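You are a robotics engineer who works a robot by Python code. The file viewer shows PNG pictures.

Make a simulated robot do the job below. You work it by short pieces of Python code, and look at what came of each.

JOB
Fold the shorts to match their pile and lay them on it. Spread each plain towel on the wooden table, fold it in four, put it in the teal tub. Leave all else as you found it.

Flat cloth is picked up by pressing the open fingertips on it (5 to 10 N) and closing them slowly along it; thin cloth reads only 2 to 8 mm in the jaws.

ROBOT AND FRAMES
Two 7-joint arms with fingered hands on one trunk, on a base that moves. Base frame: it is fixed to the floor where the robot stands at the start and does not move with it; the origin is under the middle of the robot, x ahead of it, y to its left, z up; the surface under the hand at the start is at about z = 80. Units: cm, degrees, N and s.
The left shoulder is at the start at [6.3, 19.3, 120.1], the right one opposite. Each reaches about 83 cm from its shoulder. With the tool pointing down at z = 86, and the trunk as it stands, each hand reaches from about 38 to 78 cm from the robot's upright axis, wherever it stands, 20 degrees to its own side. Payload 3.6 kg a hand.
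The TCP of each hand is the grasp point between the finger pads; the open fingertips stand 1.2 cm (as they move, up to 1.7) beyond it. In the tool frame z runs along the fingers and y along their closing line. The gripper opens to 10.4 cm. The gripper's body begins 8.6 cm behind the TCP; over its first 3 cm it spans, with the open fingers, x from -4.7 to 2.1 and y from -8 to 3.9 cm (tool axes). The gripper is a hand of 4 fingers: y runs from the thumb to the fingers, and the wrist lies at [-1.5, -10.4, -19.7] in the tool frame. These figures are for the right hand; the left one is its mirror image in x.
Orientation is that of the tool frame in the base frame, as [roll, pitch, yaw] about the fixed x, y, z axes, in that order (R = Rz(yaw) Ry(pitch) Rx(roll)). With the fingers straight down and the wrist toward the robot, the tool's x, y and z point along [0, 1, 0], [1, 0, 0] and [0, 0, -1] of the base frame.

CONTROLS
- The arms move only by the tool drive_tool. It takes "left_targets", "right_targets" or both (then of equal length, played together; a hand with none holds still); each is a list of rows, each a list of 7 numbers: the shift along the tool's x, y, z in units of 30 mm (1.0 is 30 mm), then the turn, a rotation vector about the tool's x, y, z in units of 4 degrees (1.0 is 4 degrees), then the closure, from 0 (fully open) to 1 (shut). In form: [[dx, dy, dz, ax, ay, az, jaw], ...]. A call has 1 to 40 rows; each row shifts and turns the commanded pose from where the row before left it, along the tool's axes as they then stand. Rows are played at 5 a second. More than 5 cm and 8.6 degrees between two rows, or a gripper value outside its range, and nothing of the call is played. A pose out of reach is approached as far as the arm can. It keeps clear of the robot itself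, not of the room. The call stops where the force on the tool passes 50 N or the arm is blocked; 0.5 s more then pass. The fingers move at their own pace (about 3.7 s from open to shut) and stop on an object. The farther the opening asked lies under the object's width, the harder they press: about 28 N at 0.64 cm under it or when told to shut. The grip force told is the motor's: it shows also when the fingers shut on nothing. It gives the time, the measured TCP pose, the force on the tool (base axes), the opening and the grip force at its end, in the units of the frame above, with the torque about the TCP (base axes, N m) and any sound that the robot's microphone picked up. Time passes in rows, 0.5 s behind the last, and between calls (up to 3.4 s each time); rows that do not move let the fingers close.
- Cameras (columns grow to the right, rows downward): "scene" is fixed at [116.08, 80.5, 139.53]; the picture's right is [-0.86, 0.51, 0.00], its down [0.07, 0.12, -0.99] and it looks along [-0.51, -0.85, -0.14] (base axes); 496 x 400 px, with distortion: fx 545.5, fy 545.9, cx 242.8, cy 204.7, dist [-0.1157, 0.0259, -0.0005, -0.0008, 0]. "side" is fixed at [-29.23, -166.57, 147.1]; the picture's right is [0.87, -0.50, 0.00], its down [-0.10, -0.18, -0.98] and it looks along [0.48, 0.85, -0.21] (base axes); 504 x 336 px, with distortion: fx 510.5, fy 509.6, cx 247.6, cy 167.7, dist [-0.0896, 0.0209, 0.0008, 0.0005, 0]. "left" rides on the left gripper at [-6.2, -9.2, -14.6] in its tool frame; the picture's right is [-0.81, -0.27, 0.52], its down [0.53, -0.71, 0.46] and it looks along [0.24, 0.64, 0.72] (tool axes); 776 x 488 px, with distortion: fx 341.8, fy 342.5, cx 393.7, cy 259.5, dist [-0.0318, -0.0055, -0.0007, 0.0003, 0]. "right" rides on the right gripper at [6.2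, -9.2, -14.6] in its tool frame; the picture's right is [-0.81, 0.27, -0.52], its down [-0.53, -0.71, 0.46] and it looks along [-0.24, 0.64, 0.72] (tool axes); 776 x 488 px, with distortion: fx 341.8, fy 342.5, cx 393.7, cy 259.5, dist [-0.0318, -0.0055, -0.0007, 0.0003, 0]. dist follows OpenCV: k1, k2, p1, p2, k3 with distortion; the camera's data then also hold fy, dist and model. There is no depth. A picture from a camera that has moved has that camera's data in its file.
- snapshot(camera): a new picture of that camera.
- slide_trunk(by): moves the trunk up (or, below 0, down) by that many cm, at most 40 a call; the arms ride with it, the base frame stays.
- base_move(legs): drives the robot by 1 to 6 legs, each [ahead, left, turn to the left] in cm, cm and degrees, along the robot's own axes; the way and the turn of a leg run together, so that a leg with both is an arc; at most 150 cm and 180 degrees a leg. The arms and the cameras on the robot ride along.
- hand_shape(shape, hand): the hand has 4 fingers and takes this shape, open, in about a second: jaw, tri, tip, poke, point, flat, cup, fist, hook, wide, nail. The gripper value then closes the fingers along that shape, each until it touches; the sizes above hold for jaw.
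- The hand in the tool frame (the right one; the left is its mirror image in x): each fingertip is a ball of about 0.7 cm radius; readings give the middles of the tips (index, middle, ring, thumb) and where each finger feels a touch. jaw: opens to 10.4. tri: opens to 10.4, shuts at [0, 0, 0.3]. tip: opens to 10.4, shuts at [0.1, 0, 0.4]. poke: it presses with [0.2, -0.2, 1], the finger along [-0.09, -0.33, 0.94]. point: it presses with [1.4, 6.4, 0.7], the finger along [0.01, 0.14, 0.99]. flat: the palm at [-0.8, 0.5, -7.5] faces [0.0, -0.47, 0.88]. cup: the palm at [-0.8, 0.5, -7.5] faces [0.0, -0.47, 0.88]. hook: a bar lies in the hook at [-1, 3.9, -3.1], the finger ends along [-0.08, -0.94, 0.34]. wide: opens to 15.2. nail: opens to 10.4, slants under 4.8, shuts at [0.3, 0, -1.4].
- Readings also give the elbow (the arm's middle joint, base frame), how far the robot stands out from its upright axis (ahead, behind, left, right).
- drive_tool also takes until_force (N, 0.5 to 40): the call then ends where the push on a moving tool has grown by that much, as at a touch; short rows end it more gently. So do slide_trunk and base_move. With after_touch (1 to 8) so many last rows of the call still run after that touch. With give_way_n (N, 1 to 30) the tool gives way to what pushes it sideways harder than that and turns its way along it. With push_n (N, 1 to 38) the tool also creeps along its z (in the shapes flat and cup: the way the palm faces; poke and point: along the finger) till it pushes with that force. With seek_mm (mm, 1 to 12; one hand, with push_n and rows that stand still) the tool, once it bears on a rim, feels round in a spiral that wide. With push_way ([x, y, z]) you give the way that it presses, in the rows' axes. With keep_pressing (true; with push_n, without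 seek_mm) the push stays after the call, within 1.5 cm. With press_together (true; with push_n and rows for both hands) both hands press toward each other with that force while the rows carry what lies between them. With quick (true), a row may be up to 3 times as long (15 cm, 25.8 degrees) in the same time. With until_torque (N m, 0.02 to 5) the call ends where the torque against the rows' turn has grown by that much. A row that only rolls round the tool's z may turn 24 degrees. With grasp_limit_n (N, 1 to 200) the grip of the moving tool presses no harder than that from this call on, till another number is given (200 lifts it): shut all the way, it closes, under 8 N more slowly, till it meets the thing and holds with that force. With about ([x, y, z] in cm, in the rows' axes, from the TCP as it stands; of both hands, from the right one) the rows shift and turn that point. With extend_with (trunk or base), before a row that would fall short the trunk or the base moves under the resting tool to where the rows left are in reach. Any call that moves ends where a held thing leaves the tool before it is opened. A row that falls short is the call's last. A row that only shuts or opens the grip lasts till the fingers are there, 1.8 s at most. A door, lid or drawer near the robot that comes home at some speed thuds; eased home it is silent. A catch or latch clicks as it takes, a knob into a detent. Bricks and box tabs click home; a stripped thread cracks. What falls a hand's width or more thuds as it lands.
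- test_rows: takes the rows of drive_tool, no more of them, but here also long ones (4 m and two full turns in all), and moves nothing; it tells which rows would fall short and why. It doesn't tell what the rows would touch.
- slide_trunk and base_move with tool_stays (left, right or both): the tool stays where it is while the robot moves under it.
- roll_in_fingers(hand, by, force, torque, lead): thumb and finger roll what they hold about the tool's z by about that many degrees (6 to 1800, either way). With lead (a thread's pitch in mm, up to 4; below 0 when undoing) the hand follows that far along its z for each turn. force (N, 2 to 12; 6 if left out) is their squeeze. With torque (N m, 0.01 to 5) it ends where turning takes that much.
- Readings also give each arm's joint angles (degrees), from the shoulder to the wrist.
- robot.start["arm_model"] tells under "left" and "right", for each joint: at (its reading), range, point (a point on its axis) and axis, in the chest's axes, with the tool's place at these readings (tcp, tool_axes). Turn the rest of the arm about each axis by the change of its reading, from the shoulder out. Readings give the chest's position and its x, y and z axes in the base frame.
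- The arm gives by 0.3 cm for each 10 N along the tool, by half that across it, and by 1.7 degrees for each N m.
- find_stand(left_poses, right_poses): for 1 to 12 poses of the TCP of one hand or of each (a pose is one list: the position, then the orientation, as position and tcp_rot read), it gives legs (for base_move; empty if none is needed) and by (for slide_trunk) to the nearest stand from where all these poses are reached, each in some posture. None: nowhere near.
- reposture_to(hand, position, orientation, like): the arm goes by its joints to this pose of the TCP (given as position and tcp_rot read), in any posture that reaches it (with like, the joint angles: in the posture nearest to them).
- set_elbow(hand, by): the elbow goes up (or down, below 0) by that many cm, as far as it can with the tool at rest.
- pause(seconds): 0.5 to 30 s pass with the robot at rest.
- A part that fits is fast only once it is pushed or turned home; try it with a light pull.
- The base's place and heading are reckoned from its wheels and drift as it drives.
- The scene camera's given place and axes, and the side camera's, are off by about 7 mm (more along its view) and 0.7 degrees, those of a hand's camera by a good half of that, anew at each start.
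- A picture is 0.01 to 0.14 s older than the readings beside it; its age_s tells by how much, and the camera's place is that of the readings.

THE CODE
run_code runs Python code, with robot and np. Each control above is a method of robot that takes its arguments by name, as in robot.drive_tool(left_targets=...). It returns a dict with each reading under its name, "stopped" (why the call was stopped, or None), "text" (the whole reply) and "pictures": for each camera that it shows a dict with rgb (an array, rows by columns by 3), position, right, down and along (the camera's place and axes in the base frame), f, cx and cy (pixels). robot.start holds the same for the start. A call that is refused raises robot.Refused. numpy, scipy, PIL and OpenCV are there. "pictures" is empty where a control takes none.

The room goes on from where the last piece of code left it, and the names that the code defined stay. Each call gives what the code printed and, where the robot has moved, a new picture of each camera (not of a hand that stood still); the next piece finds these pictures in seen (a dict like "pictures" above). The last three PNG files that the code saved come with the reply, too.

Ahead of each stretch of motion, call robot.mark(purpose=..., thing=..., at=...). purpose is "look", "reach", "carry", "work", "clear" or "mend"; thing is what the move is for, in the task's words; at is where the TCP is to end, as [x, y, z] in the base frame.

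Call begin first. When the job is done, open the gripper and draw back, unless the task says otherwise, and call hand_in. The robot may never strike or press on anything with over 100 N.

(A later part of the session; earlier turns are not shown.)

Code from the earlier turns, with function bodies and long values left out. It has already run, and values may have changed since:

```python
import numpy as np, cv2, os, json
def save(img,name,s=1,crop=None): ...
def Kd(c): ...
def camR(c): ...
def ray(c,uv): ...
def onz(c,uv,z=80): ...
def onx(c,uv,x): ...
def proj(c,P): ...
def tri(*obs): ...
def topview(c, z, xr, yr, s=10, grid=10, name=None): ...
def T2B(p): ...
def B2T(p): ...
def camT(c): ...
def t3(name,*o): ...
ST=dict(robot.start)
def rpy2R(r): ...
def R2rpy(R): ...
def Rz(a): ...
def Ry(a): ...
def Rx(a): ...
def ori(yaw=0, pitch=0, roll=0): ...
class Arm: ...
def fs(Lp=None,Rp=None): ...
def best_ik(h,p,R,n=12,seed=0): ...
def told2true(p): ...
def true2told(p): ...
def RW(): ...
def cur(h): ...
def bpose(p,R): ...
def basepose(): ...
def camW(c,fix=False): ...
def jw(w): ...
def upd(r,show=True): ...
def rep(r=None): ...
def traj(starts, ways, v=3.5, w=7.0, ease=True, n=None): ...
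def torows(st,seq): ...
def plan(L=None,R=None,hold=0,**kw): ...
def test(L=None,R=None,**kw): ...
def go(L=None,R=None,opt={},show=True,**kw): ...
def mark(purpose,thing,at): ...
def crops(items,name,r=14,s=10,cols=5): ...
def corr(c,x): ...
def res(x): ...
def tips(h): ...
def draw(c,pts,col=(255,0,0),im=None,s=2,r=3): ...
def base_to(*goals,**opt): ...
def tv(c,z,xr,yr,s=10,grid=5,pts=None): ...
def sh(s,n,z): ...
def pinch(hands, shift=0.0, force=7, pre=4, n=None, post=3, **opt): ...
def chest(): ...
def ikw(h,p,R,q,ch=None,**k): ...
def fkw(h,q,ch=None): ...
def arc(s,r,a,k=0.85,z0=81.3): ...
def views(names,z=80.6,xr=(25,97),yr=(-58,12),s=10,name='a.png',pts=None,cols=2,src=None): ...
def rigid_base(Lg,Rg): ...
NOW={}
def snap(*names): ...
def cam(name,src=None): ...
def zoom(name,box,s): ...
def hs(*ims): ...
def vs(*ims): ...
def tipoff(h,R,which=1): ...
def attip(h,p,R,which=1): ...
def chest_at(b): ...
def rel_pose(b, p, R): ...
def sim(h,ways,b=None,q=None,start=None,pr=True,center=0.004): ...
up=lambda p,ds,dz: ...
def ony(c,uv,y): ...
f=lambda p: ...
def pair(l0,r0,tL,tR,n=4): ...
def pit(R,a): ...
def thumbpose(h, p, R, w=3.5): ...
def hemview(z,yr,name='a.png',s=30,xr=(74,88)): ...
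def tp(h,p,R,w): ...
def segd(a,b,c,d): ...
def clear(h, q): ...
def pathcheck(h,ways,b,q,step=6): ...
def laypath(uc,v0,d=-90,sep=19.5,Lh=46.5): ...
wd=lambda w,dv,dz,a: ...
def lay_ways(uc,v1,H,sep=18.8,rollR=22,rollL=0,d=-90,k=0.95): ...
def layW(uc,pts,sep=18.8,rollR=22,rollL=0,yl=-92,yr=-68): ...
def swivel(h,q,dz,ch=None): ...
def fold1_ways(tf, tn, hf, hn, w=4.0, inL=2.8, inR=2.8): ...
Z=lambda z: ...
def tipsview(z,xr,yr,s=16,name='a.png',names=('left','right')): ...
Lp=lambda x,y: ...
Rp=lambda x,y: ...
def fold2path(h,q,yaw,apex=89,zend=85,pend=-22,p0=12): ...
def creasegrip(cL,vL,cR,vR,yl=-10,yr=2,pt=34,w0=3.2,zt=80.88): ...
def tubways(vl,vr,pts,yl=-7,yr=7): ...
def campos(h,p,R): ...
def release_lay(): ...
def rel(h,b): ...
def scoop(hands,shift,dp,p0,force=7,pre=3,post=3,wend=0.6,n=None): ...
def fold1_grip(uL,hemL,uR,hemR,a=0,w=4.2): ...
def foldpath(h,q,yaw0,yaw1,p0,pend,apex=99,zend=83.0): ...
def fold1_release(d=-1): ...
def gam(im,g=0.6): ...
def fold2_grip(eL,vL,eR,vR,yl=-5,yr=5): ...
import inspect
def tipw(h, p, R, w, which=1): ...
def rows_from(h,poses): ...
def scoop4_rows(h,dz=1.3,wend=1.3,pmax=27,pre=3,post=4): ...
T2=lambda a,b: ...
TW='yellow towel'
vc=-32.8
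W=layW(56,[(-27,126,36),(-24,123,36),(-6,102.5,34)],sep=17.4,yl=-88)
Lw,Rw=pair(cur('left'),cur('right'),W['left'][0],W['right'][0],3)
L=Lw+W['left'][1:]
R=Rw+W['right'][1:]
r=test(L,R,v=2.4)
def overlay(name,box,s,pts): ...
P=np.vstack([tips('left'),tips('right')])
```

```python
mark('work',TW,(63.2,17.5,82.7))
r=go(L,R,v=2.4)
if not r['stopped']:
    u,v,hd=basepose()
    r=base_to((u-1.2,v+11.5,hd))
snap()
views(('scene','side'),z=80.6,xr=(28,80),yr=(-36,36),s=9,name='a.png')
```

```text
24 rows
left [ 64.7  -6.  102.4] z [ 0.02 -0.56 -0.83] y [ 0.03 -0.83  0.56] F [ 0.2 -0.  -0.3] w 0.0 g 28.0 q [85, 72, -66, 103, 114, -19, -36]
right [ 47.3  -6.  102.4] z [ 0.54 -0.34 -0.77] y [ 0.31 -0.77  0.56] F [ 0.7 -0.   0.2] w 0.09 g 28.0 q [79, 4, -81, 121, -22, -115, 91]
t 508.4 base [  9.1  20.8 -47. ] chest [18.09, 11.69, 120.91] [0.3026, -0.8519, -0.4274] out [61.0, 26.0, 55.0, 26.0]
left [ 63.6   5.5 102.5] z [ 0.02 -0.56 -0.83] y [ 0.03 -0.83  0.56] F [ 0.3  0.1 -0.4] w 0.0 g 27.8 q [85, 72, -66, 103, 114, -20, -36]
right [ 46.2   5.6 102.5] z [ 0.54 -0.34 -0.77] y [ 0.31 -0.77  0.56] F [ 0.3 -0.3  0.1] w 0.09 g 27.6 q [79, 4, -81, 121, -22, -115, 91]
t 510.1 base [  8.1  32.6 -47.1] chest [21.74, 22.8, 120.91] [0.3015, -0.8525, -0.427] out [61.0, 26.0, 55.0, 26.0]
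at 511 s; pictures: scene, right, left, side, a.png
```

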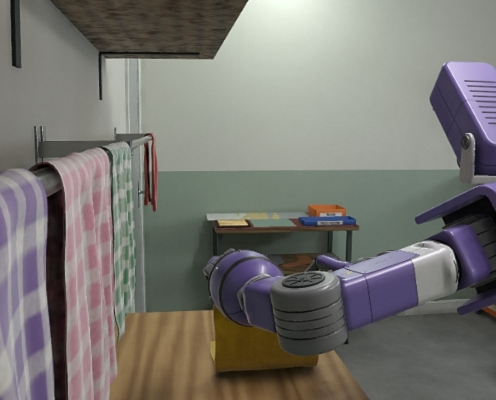

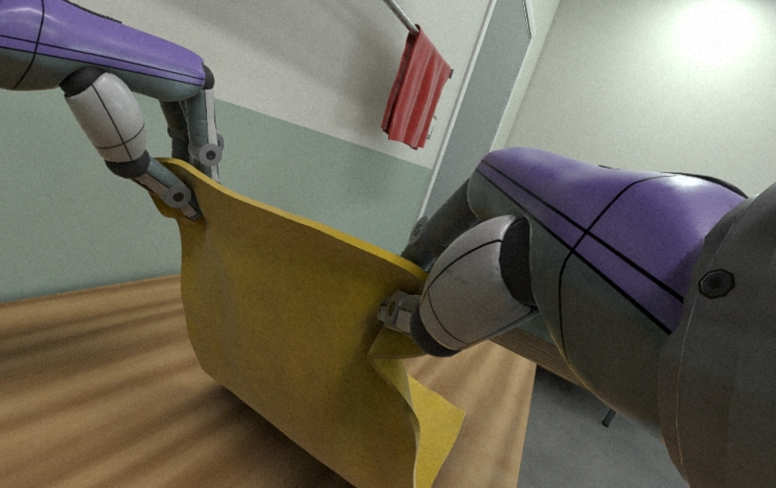

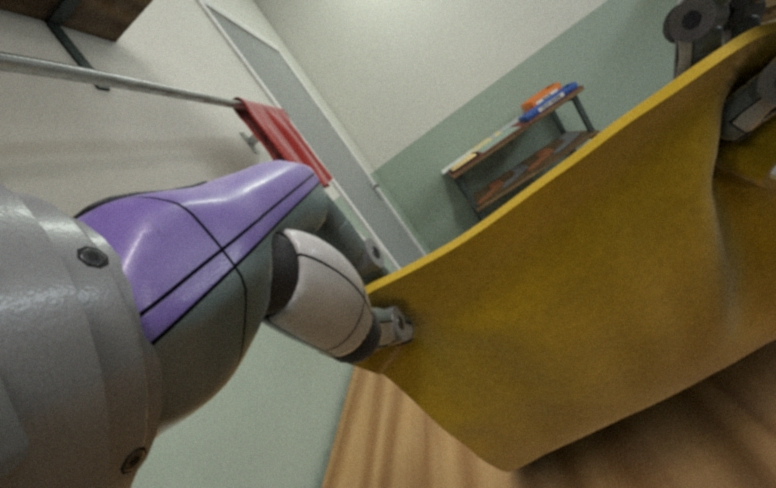

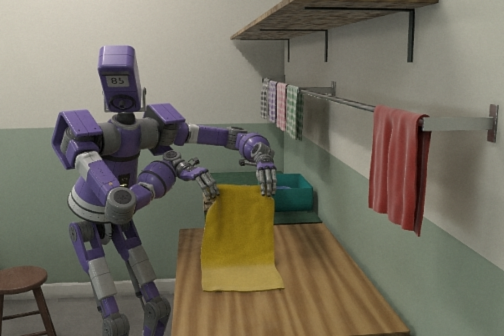

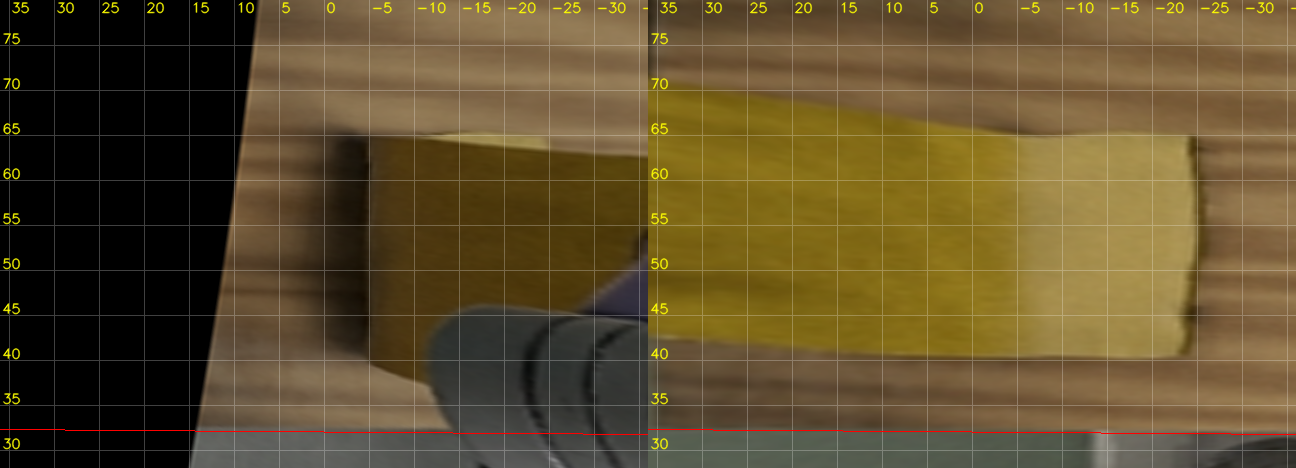

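```python
v0=cur('left')[0][1]
W=layW(54.8,[(v0+7,91,33),(v0+12.3,82.7,30)],sep=17.4,yl=-88)
r=test(W['left'],W['right'],v=2.0)
if 'every row' in r['text']:
    r=go(W['left'],W['right'],v=2.0)
    snap()
    views(('scene','side','left','right'),z=80.6,xr=(32,76),yr=(-32,36),s=10,name='a.png',pts=np.vstack([tips('left'),tips('right')]))
```

```text
14 rows: every row is in reach
left fingertips at the last pose, as now bent (base frame): [[64.5, -9.0, 82.5], [66.4, -9.4, 82.3], [68.0, -9.7, 82.7], [65.5, -8.3, 82.3]]
right fingertips at the last pose, as now bent (base frame): [[50.2, -2.8, 83.0], [48.5, -2.8, 82.4], [46.9, -2.5, 81.9], [49.6, -1.9, 82.8]]
14 rows
left [63.5 17.9 82.7] z [ 0.02 -0.5  -0.87] y [ 0.03 -0.87  0.5 ] F [0.2 0.2 0.1] w 0.0 g 28.5 q [23, 64, -20, 92, 139, -27, -88]
right [46.1 17.8 82.7] z [ 0.52 -0.29 -0.8 ] y [ 0.32 -0.8   0.5 ] F [0.3 0.1 0.4] w 0.09 g 28.2 q [46, -6, -89, 92, -50, -97, 104]
t 514.2 base [  8.1  32.6 -47.1] chest [21.72, 22.78, 120.95] [0.3016, -0.8526, -0.4267] out [52.0, 26.0, 55.0, 26.0]
at 514 s; pictures: scene, right, left, side, a.png
```

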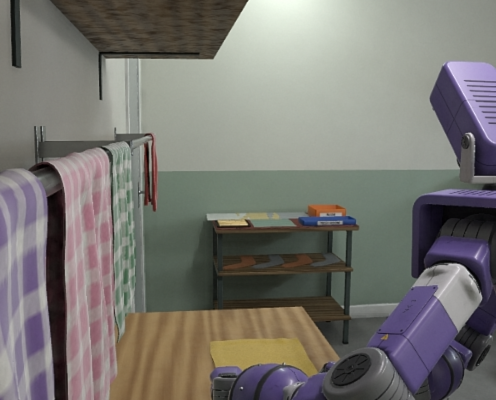

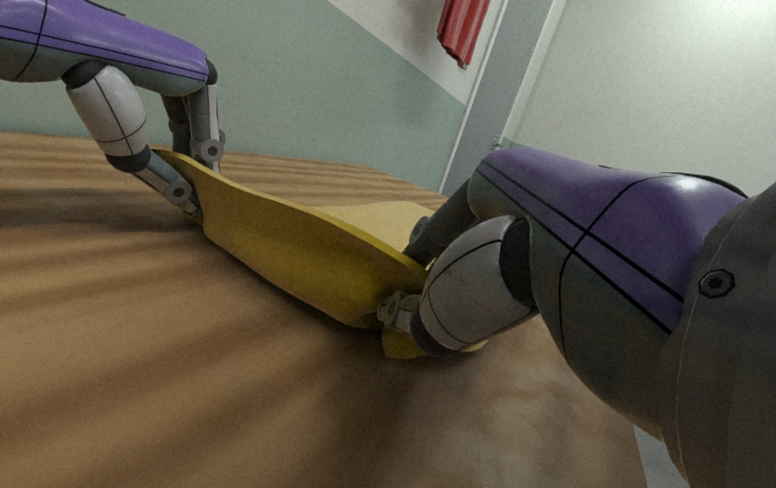

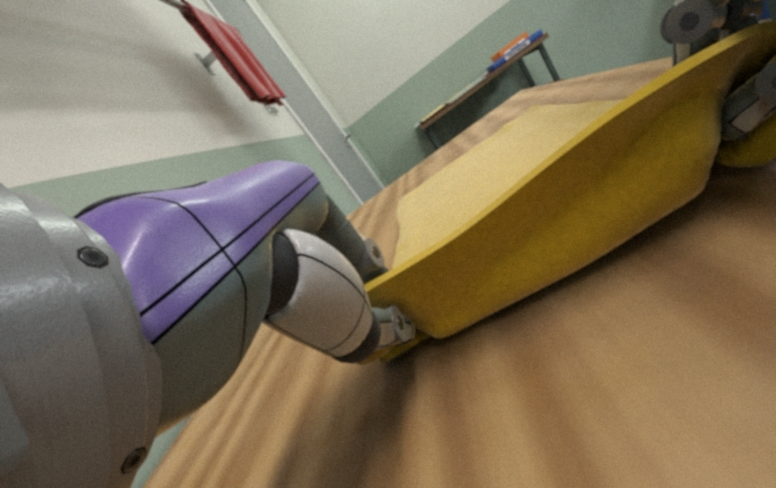

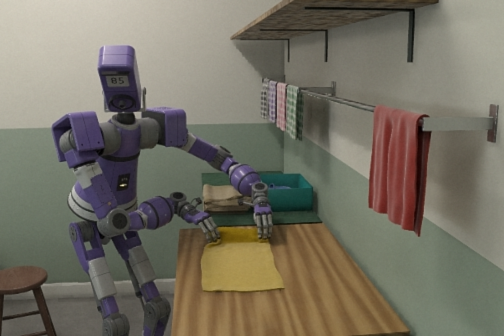

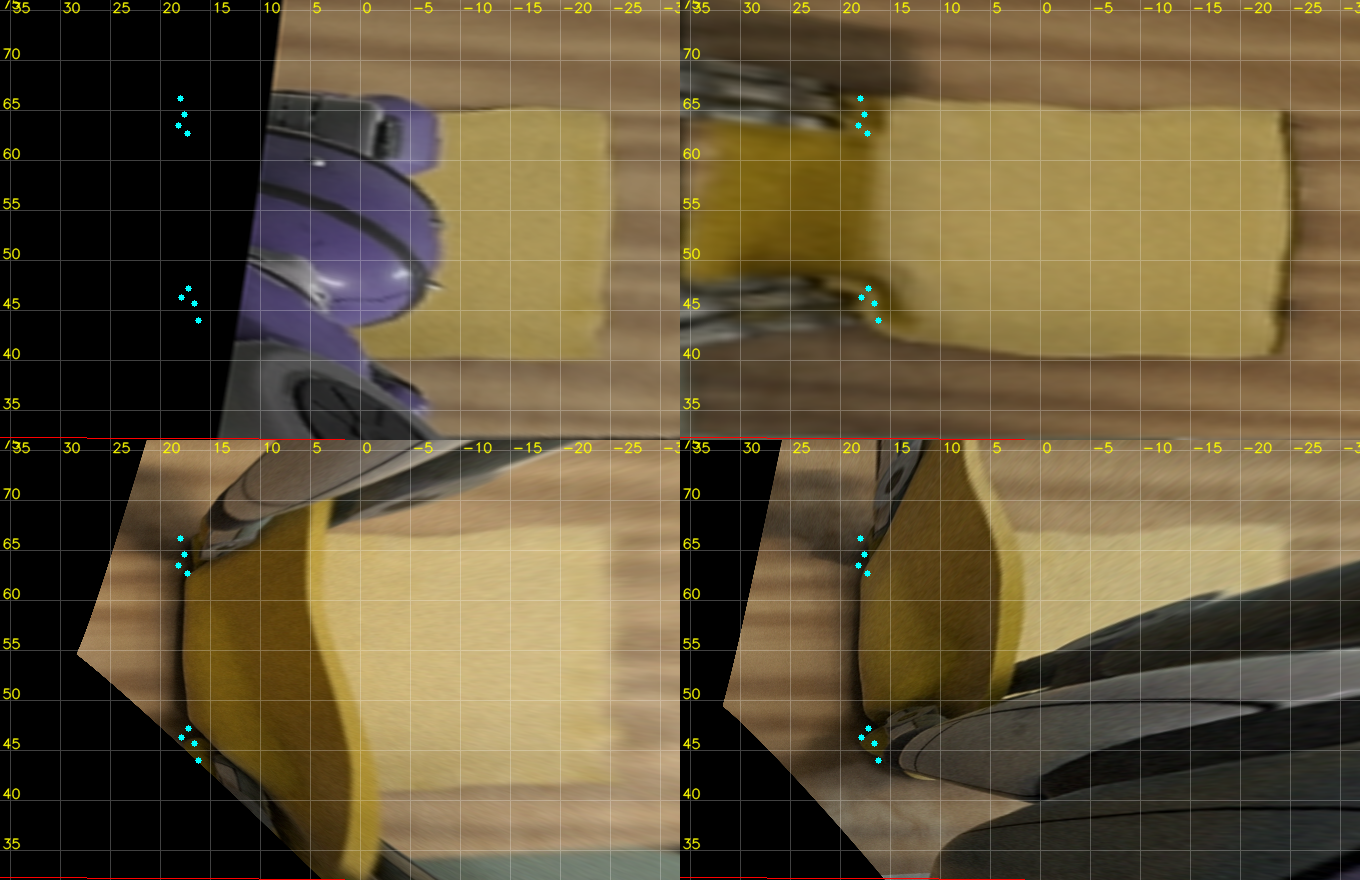

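```python
r=release_lay()
snap()
views(('scene','side','left','right'),z=80.6,xr=(32,76),yr=(-32,36),s=10,name='a.png',pts=np.vstack([tips('left'),tips('right')]))
```

```text
8 rows
left [63.4 22.3 91.7] z [ 0.02 -0.5  -0.87] y [ 0.03 -0.87  0.5 ] F [ 0.5  0.1 -0.5] w 4.0 g 0.1 q [-6, 72, 14, 105, 136, -31, -76]
right [46.1 22.3 91.7] z [ 0.52 -0.29 -0.8 ] y [ 0.32 -0.8   0.5 ] F [ 0.3 -0.4  0. ] w 4.05 g 8.2 q [42, -15, -87, 100, -56, -104, 88]
t 517.6 base [  8.1  32.6 -47.1] chest [21.72, 22.79, 121.0] [0.3017, -0.8529, -0.426] out [51.0, 26.0, 58.0, 26.0]
at 518 s; pictures: scene, right, left, side, a.png
```

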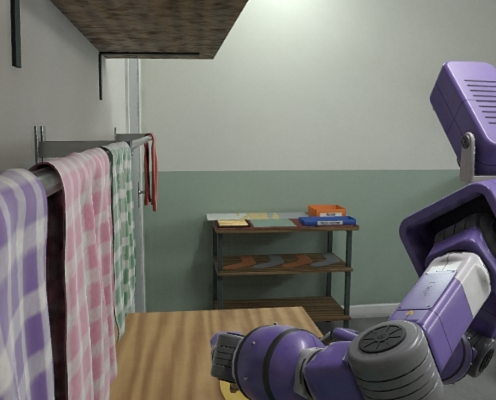

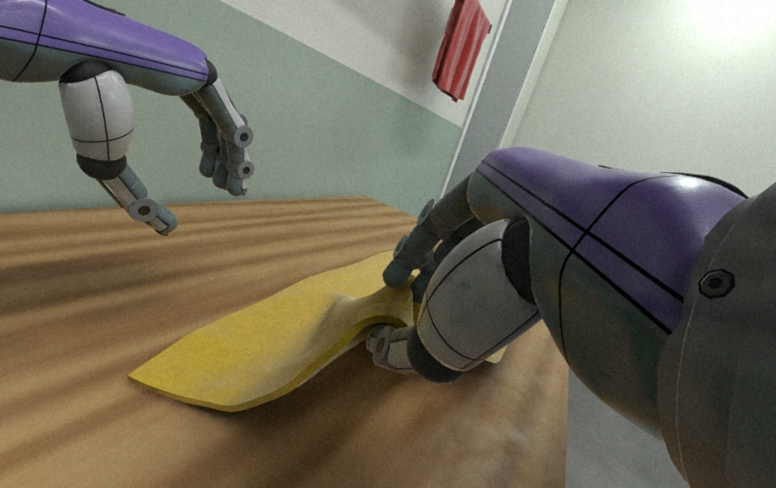

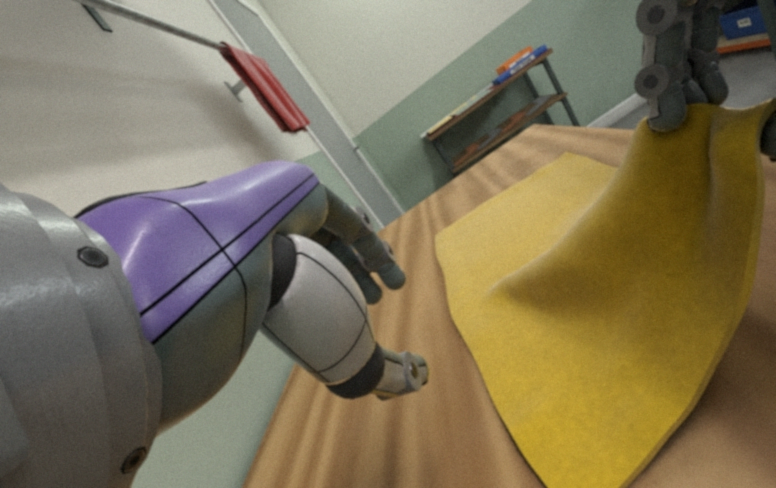

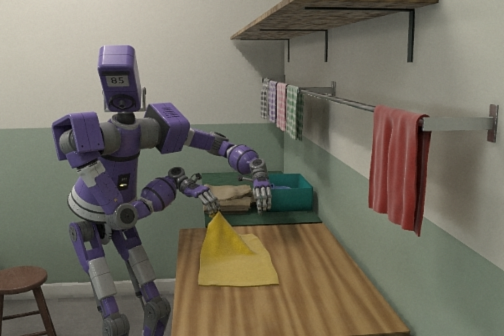

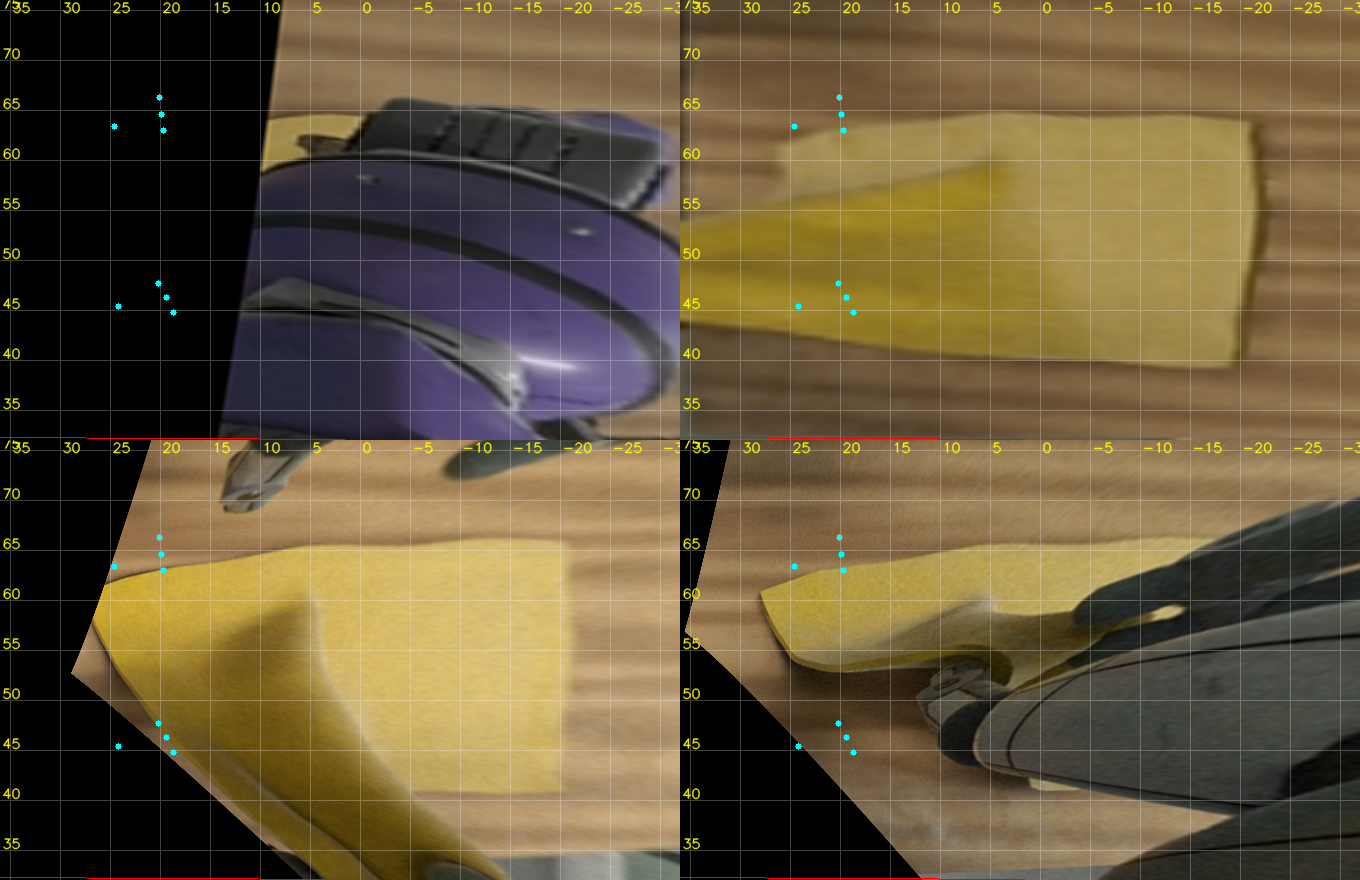

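```python
snap()
save(np.vstack([gam(NOW['left']['rgb'],0.8),gam(NOW['right']['rgb'],0.8)]),'b.png',s=1.3)
views(('scene','side','left','right'),z=80.6,xr=(32,76),yr=(-32,36),s=10,name='a.png',pts=np.vstack([tips('left'),tips('right')]))
```

```text
at 518 s; pictures: b.png, a.png
```

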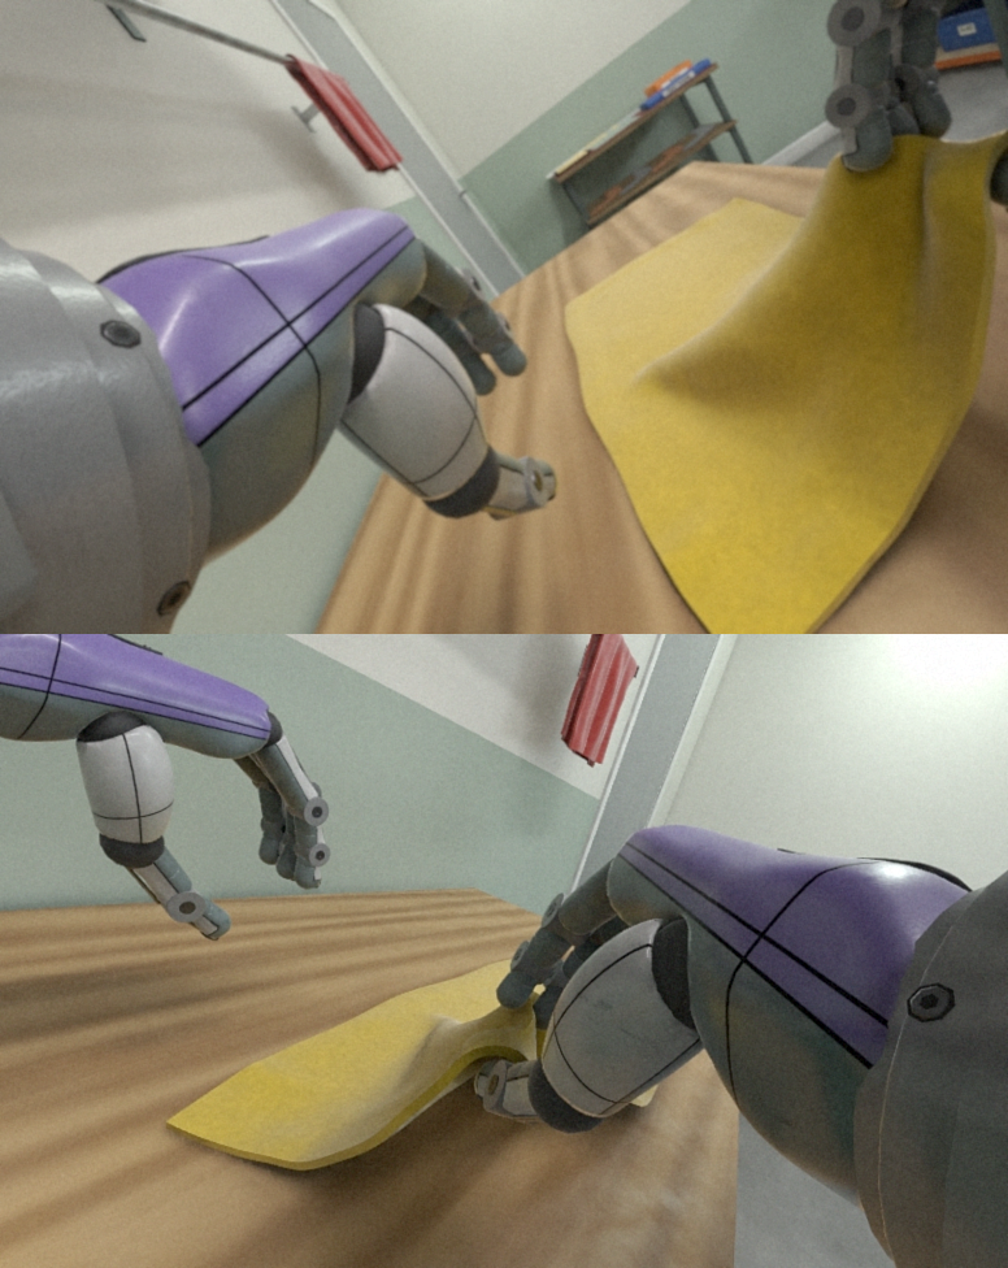

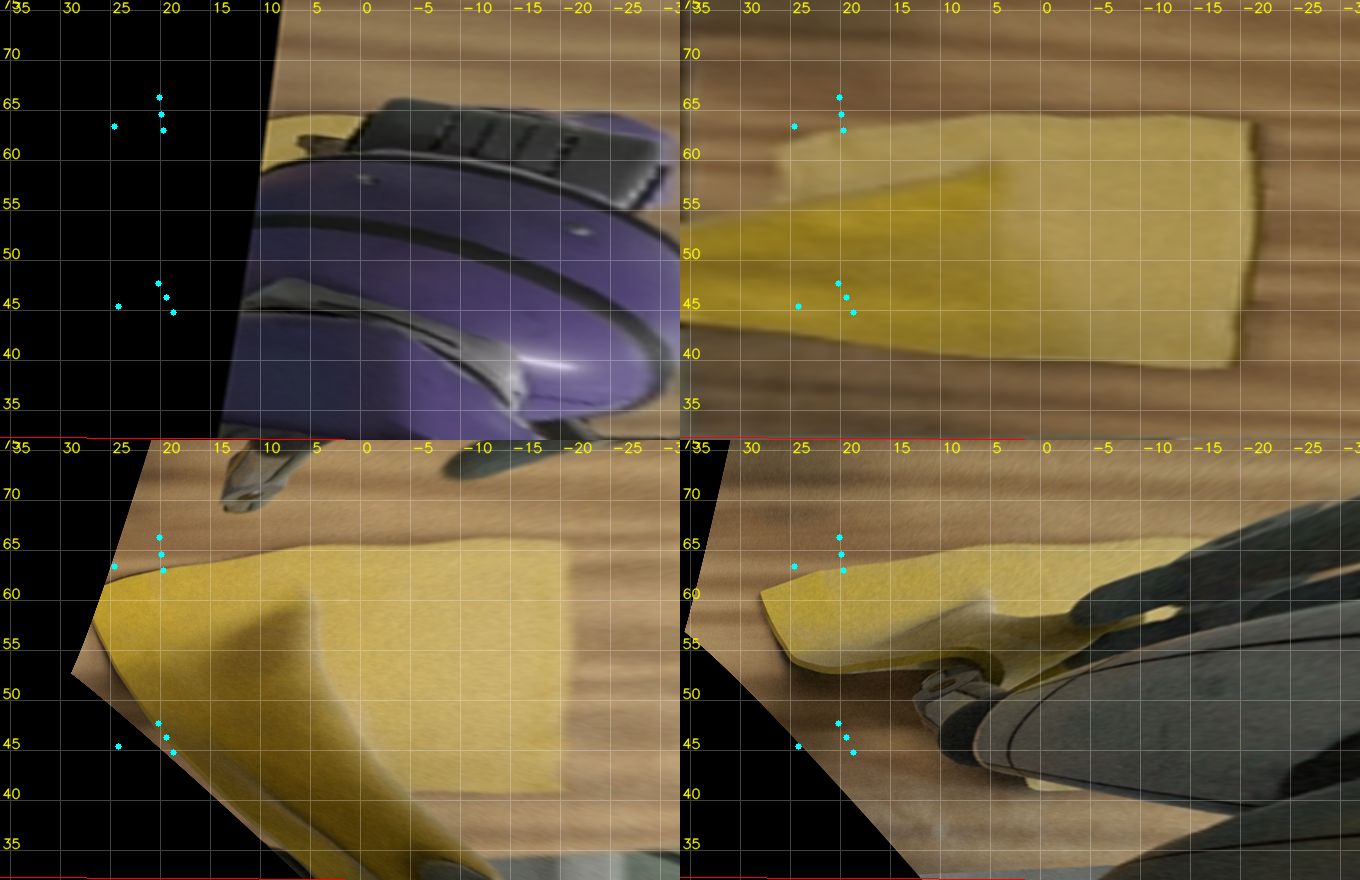

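```python
print(tips('right').round(1))
for pt,ro,y in ((12,15,-62),(15,22,-68),(10,10,-55)):
    Rr=ori(y,pt,ro)
    R=[tipw('right',(44.6,20.8,87),ori((y-68)/2,(pt+30)/2,(ro+22)/2),5.0),tipw('right',(42.5,21.6,83.3),Rr,6.5)]
    print(R[-1][0], R[-1][0]+Rr@np.array([0,-4.05,0.3]))
    r=test(None,R,v=1.6)
```

```text
[[47.7 20.2 93. ]
 [46.3 19.4 92.5]
 [44.8 18.7 92.1]
 [45.4 24.2 90.4]]
[41.45816271 25.60211359 83.13099735] [39.69519406 29.08316499 82.00550959]
9 rows: every row is in reach
right fingertips at the last pose, as now bent (base frame): [[49.1, 4.9, 83.4], [47.4, 4.7, 83.1], [45.8, 4.9, 82.8], [48.2, 8.9, 82.6]]
[41.79428147 25.66931019 83.02875112] [40.45998801 29.2718024  81.71185674]
8 rows: every row is in reach
right fingertips at the last pose, as now bent (base frame): [[49.2, 4.8, 83.5], [47.6, 4.7, 83.0], [46.0, 5.0, 82.6], [48.7, 8.8, 82.4]]
[41.02971617 25.46734029 83.18666634] [38.81412244 28.72235997 82.19243732]
9 rows: every row is in reach
right fingertips at the last pose, as now bent (base frame): [[48.9, 5.1, 83.3], [47.2, 4.7, 83.1], [45.5, 4.7, 83.1], [47.5, 8.9, 82.7]]
at 518 s; pictures: scene, side
```

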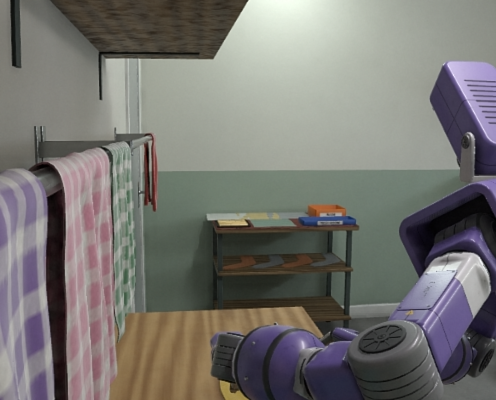

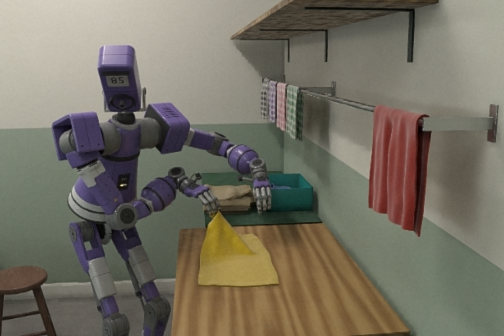

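```python
Rr=ori(-62,12,15)
R=[tipw('right',(44.2,20.9,87),ori(-65,21,19),4.1),tipw('right',(42.4,21.6,83.2),ori(-62,14,15),4.6),tipw('right',(42.3,21.7,82.8),ori(-62,9,15),6.8)]
r=test(None,R,v=1.6,hold=2)
if 'every row' in r['text']:
    mark('mend',TW,R[-1][0])
    r=go(None,R,v=1.6,hold=2)
    snap(); print(tips('right').round(1))
    save(np.vstack([gam(NOW['left']['rgb'],0.8),gam(NOW['right']['rgb'],0.8)]),'b.png',s=1.3)
    views(('scene','side','left','right'),z=80.6,xr=(32,76),yr=(-32,36),s=10,name='a.png',pts=np.vstack([tips('left'),tips('right')]))
```

```text
11 rows: every row is in reach
right fingertips at the last pose, as now bent (base frame): [[48.9, 5.2, 83.0], [47.2, 5.0, 82.6], [45.6, 5.3, 82.4], [48.0, 9.2, 82.4]]
11 rows
left [63.4 22.3 91.7] z [ 0.02 -0.5  -0.87] y [ 0.03 -0.87  0.5 ] F [ 0.4 -0.1 -0.3] w 4.0 g 0.0 q [-6, 72, 15, 105, 136, -31, -76]
right [41.2 25.8 82.8] z [ 0.3  -0.02 -0.95] y [ 0.46 -0.87  0.16] F [ 0.1 -0.3  0. ] w 6.99 g 0.1 q [33, -11, -83, 103, -43, -102, 88]
t 521.0 base [  8.1  32.6 -47.1] chest [21.72, 22.77, 120.92] [0.3015, -0.8524, -0.4272] out [50.0, 26.0, 58.0, 26.0]
[[43.8 22.2 83.4]
 [42.4 21.4 82.9]
 [40.8 20.8 82.8]
 [39.3 29.5 81.8]]
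at 521 s; pictures: scene, right, side, b.png, a.png
```

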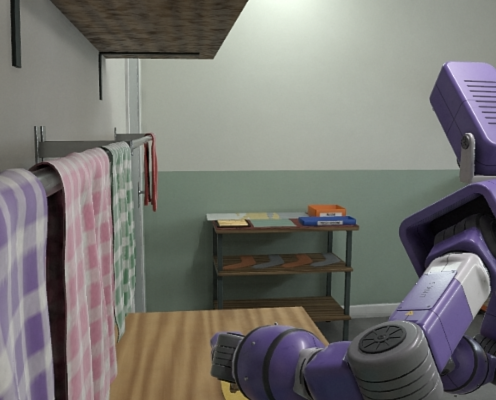

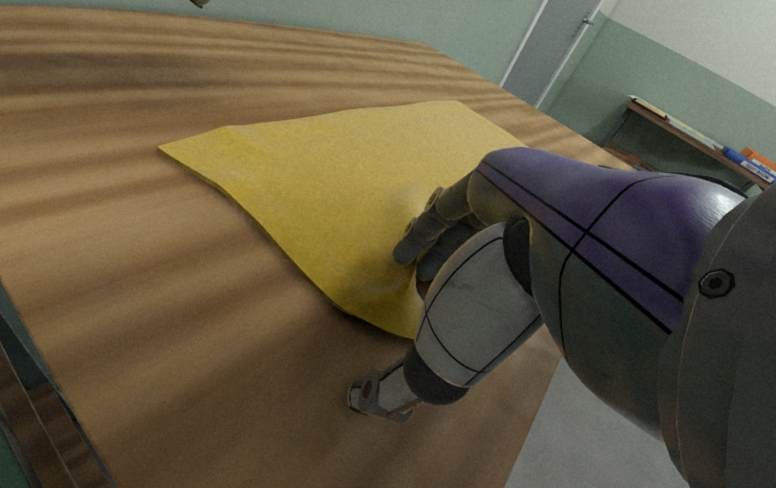

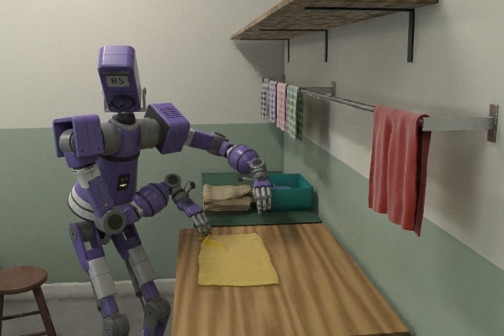

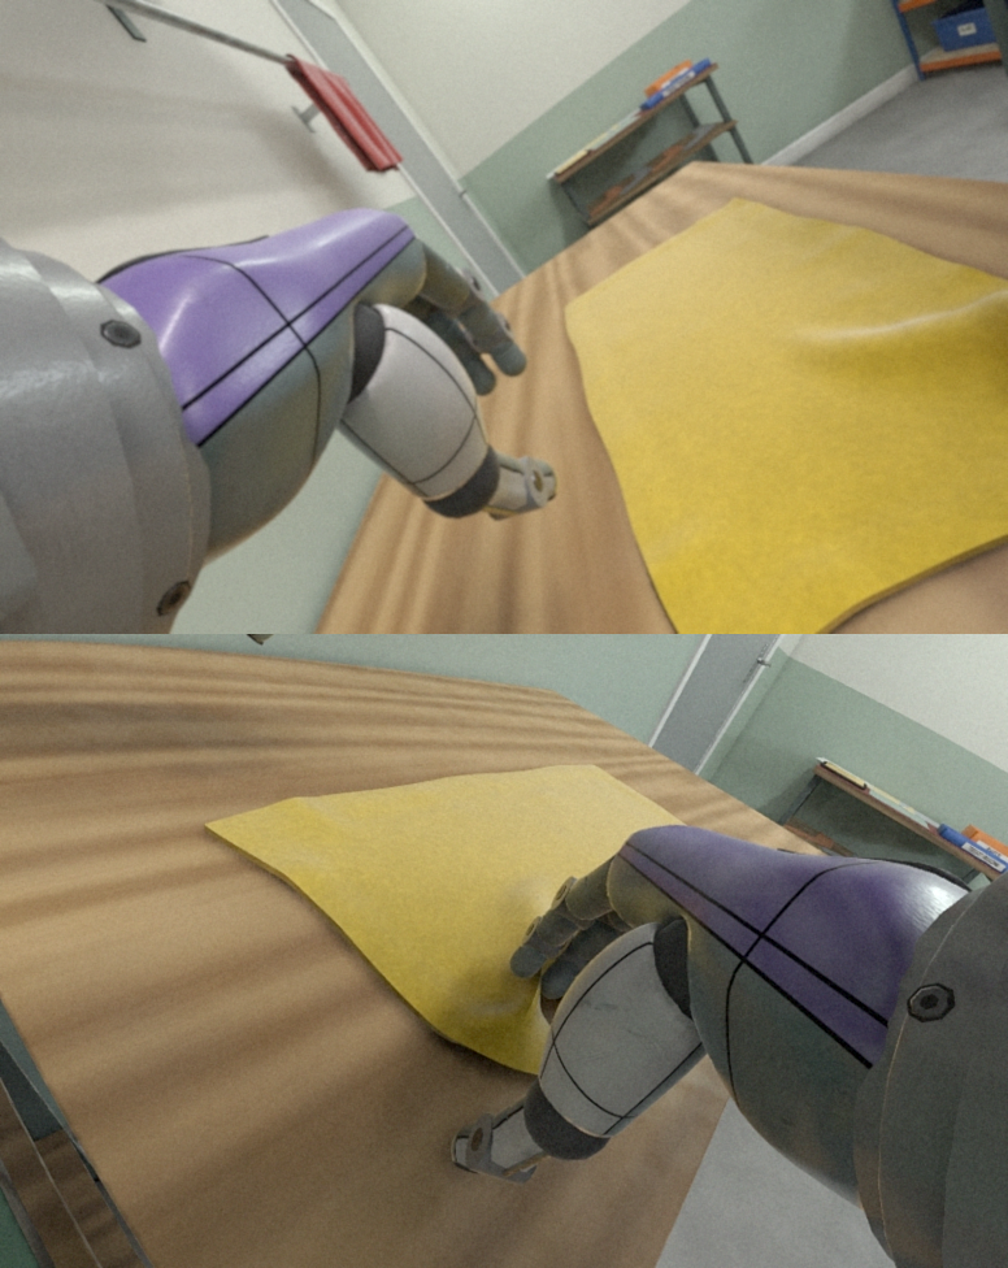

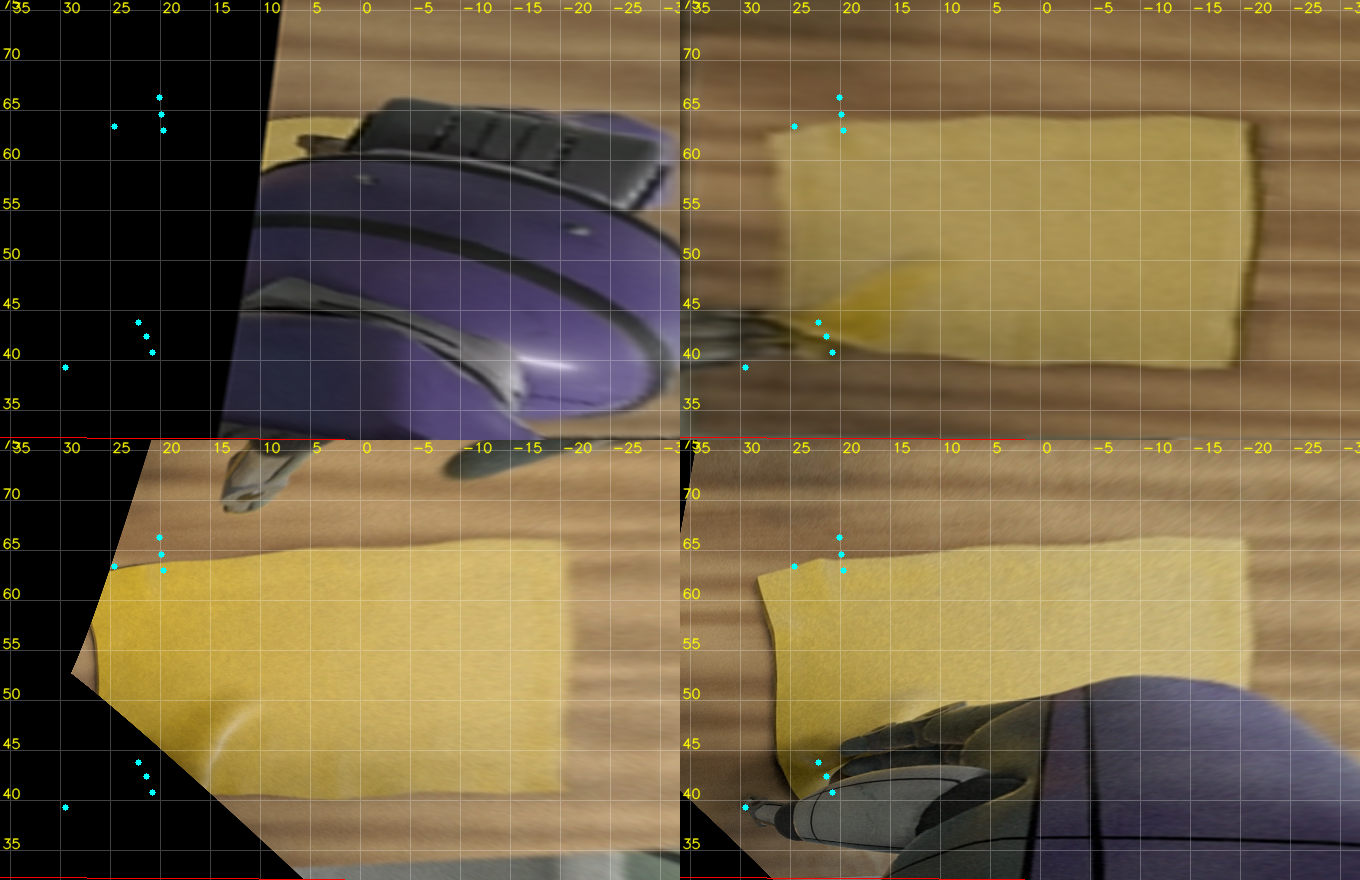

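```python
snap()
save(np.hstack([gam(zoom('right',(330,170,520,370),4),0.6),gam(zoom('side',(185,205,235,255),16),0.7)]),'b.png')
print(ST['right_fingertips'])
```

```text
[[0.6, 4.44, 0.3], [-1.07, 4.42, 0.39], [-2.83, 4.2, 0.0], [-0.04, -4.21, 0.34]]
at 521 s; pictures: b.png
```

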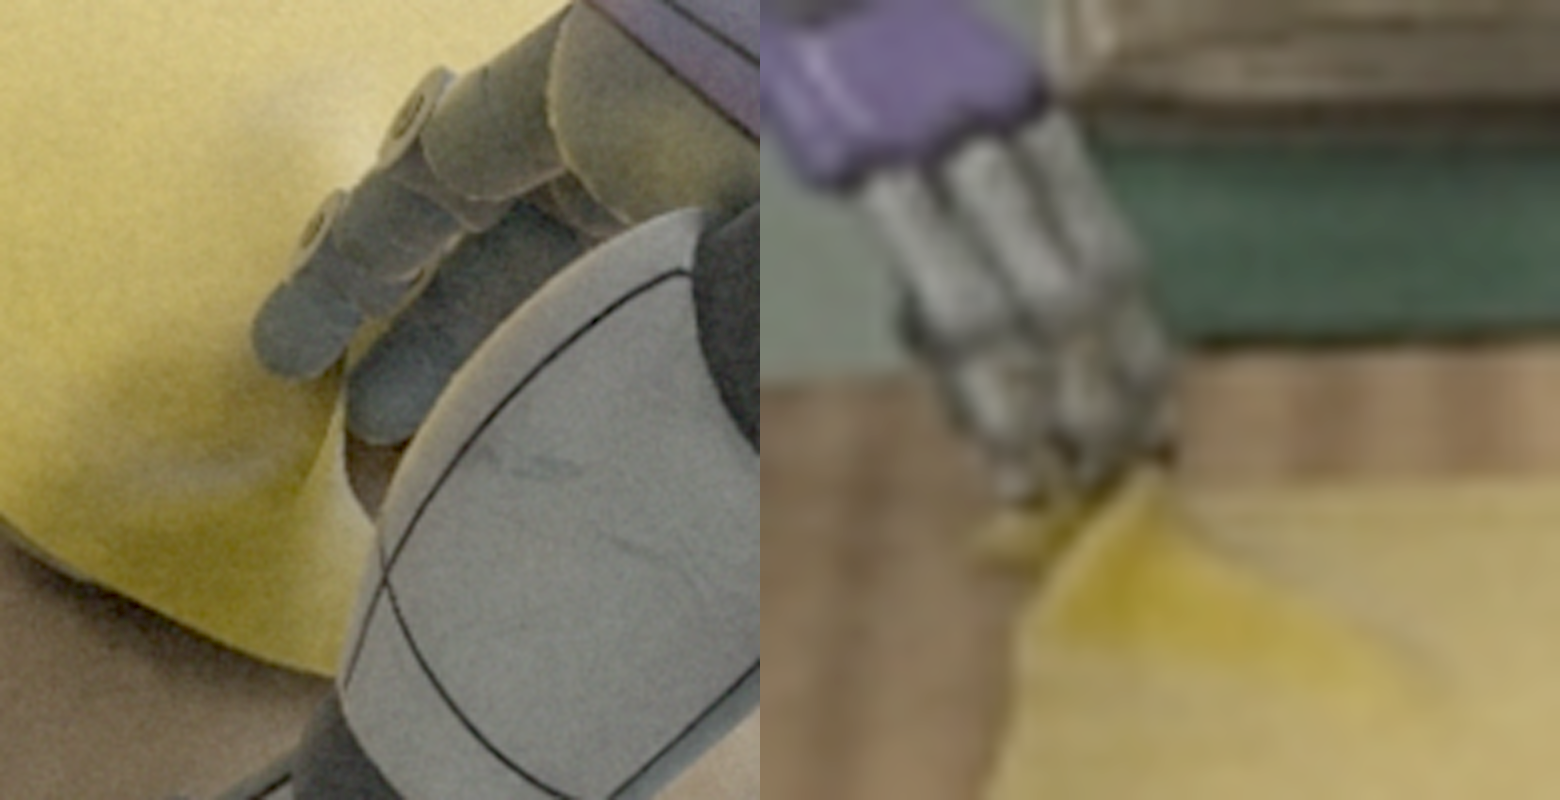

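```python
R=[tipw('right',(41.0,22.8,83.0),ori(-62,9,15),7.2),tipw('right',(40.2,23.6,85.3),ori(-62,9,15),7.2)]
r=test(None,R,v=1.0)
if 'every row' in r['text']:
    mark('clear',TW,R[-1][0])
    r=go(None,R,v=1.0)
    snap(); print(tips('right').round(1))
    save(np.hstack([gam(zoom('right',(330,170,520,370),4),0.6),gam(zoom('side',(185,205,235,255),16),0.7)]),'b.png')
    views(('scene','side','left','right'),z=80.6,xr=(32,76),yr=(-32,36),s=10,name='a.png',pts=np.vstack([tips('left'),tips('right')]))
```

```text
6 rows: every row is in reach
right fingertips at the last pose, as now bent (base frame): [[47.8, 6.3, 85.8], [46.2, 6.0, 85.3], [44.5, 5.8, 85.2], [46.6, 14.4, 84.3]]
6 rows
left [63.4 22.3 91.7] z [ 0.02 -0.5  -0.87] y [ 0.03 -0.87  0.5 ] F [ 0.4  0.1 -0.3] w 4.0 g 0.0 q [-6, 72, 15, 105, 136, -31, -76]
right [39.  28.  85.3] z [ 0.3  -0.01 -0.95] y [ 0.46 -0.87  0.15] F [ 0.2 -0.1  0. ] w 7.22 g 0.1 q [31, -12, -86, 108, -46, -108, 86]
t 522.9 base [  8.1  32.6 -47.1] chest [21.73, 22.77, 120.88] [0.3014, -0.8521, -0.4278] out [50.0, 26.0, 58.0, 26.0]
[[41.6 24.5 85.7]
 [40.2 23.7 85.3]
 [38.7 22.8 85.2]
 [37.  31.8 84.4]]
at 523 s; pictures: scene, right, side, b.png, a.png
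```

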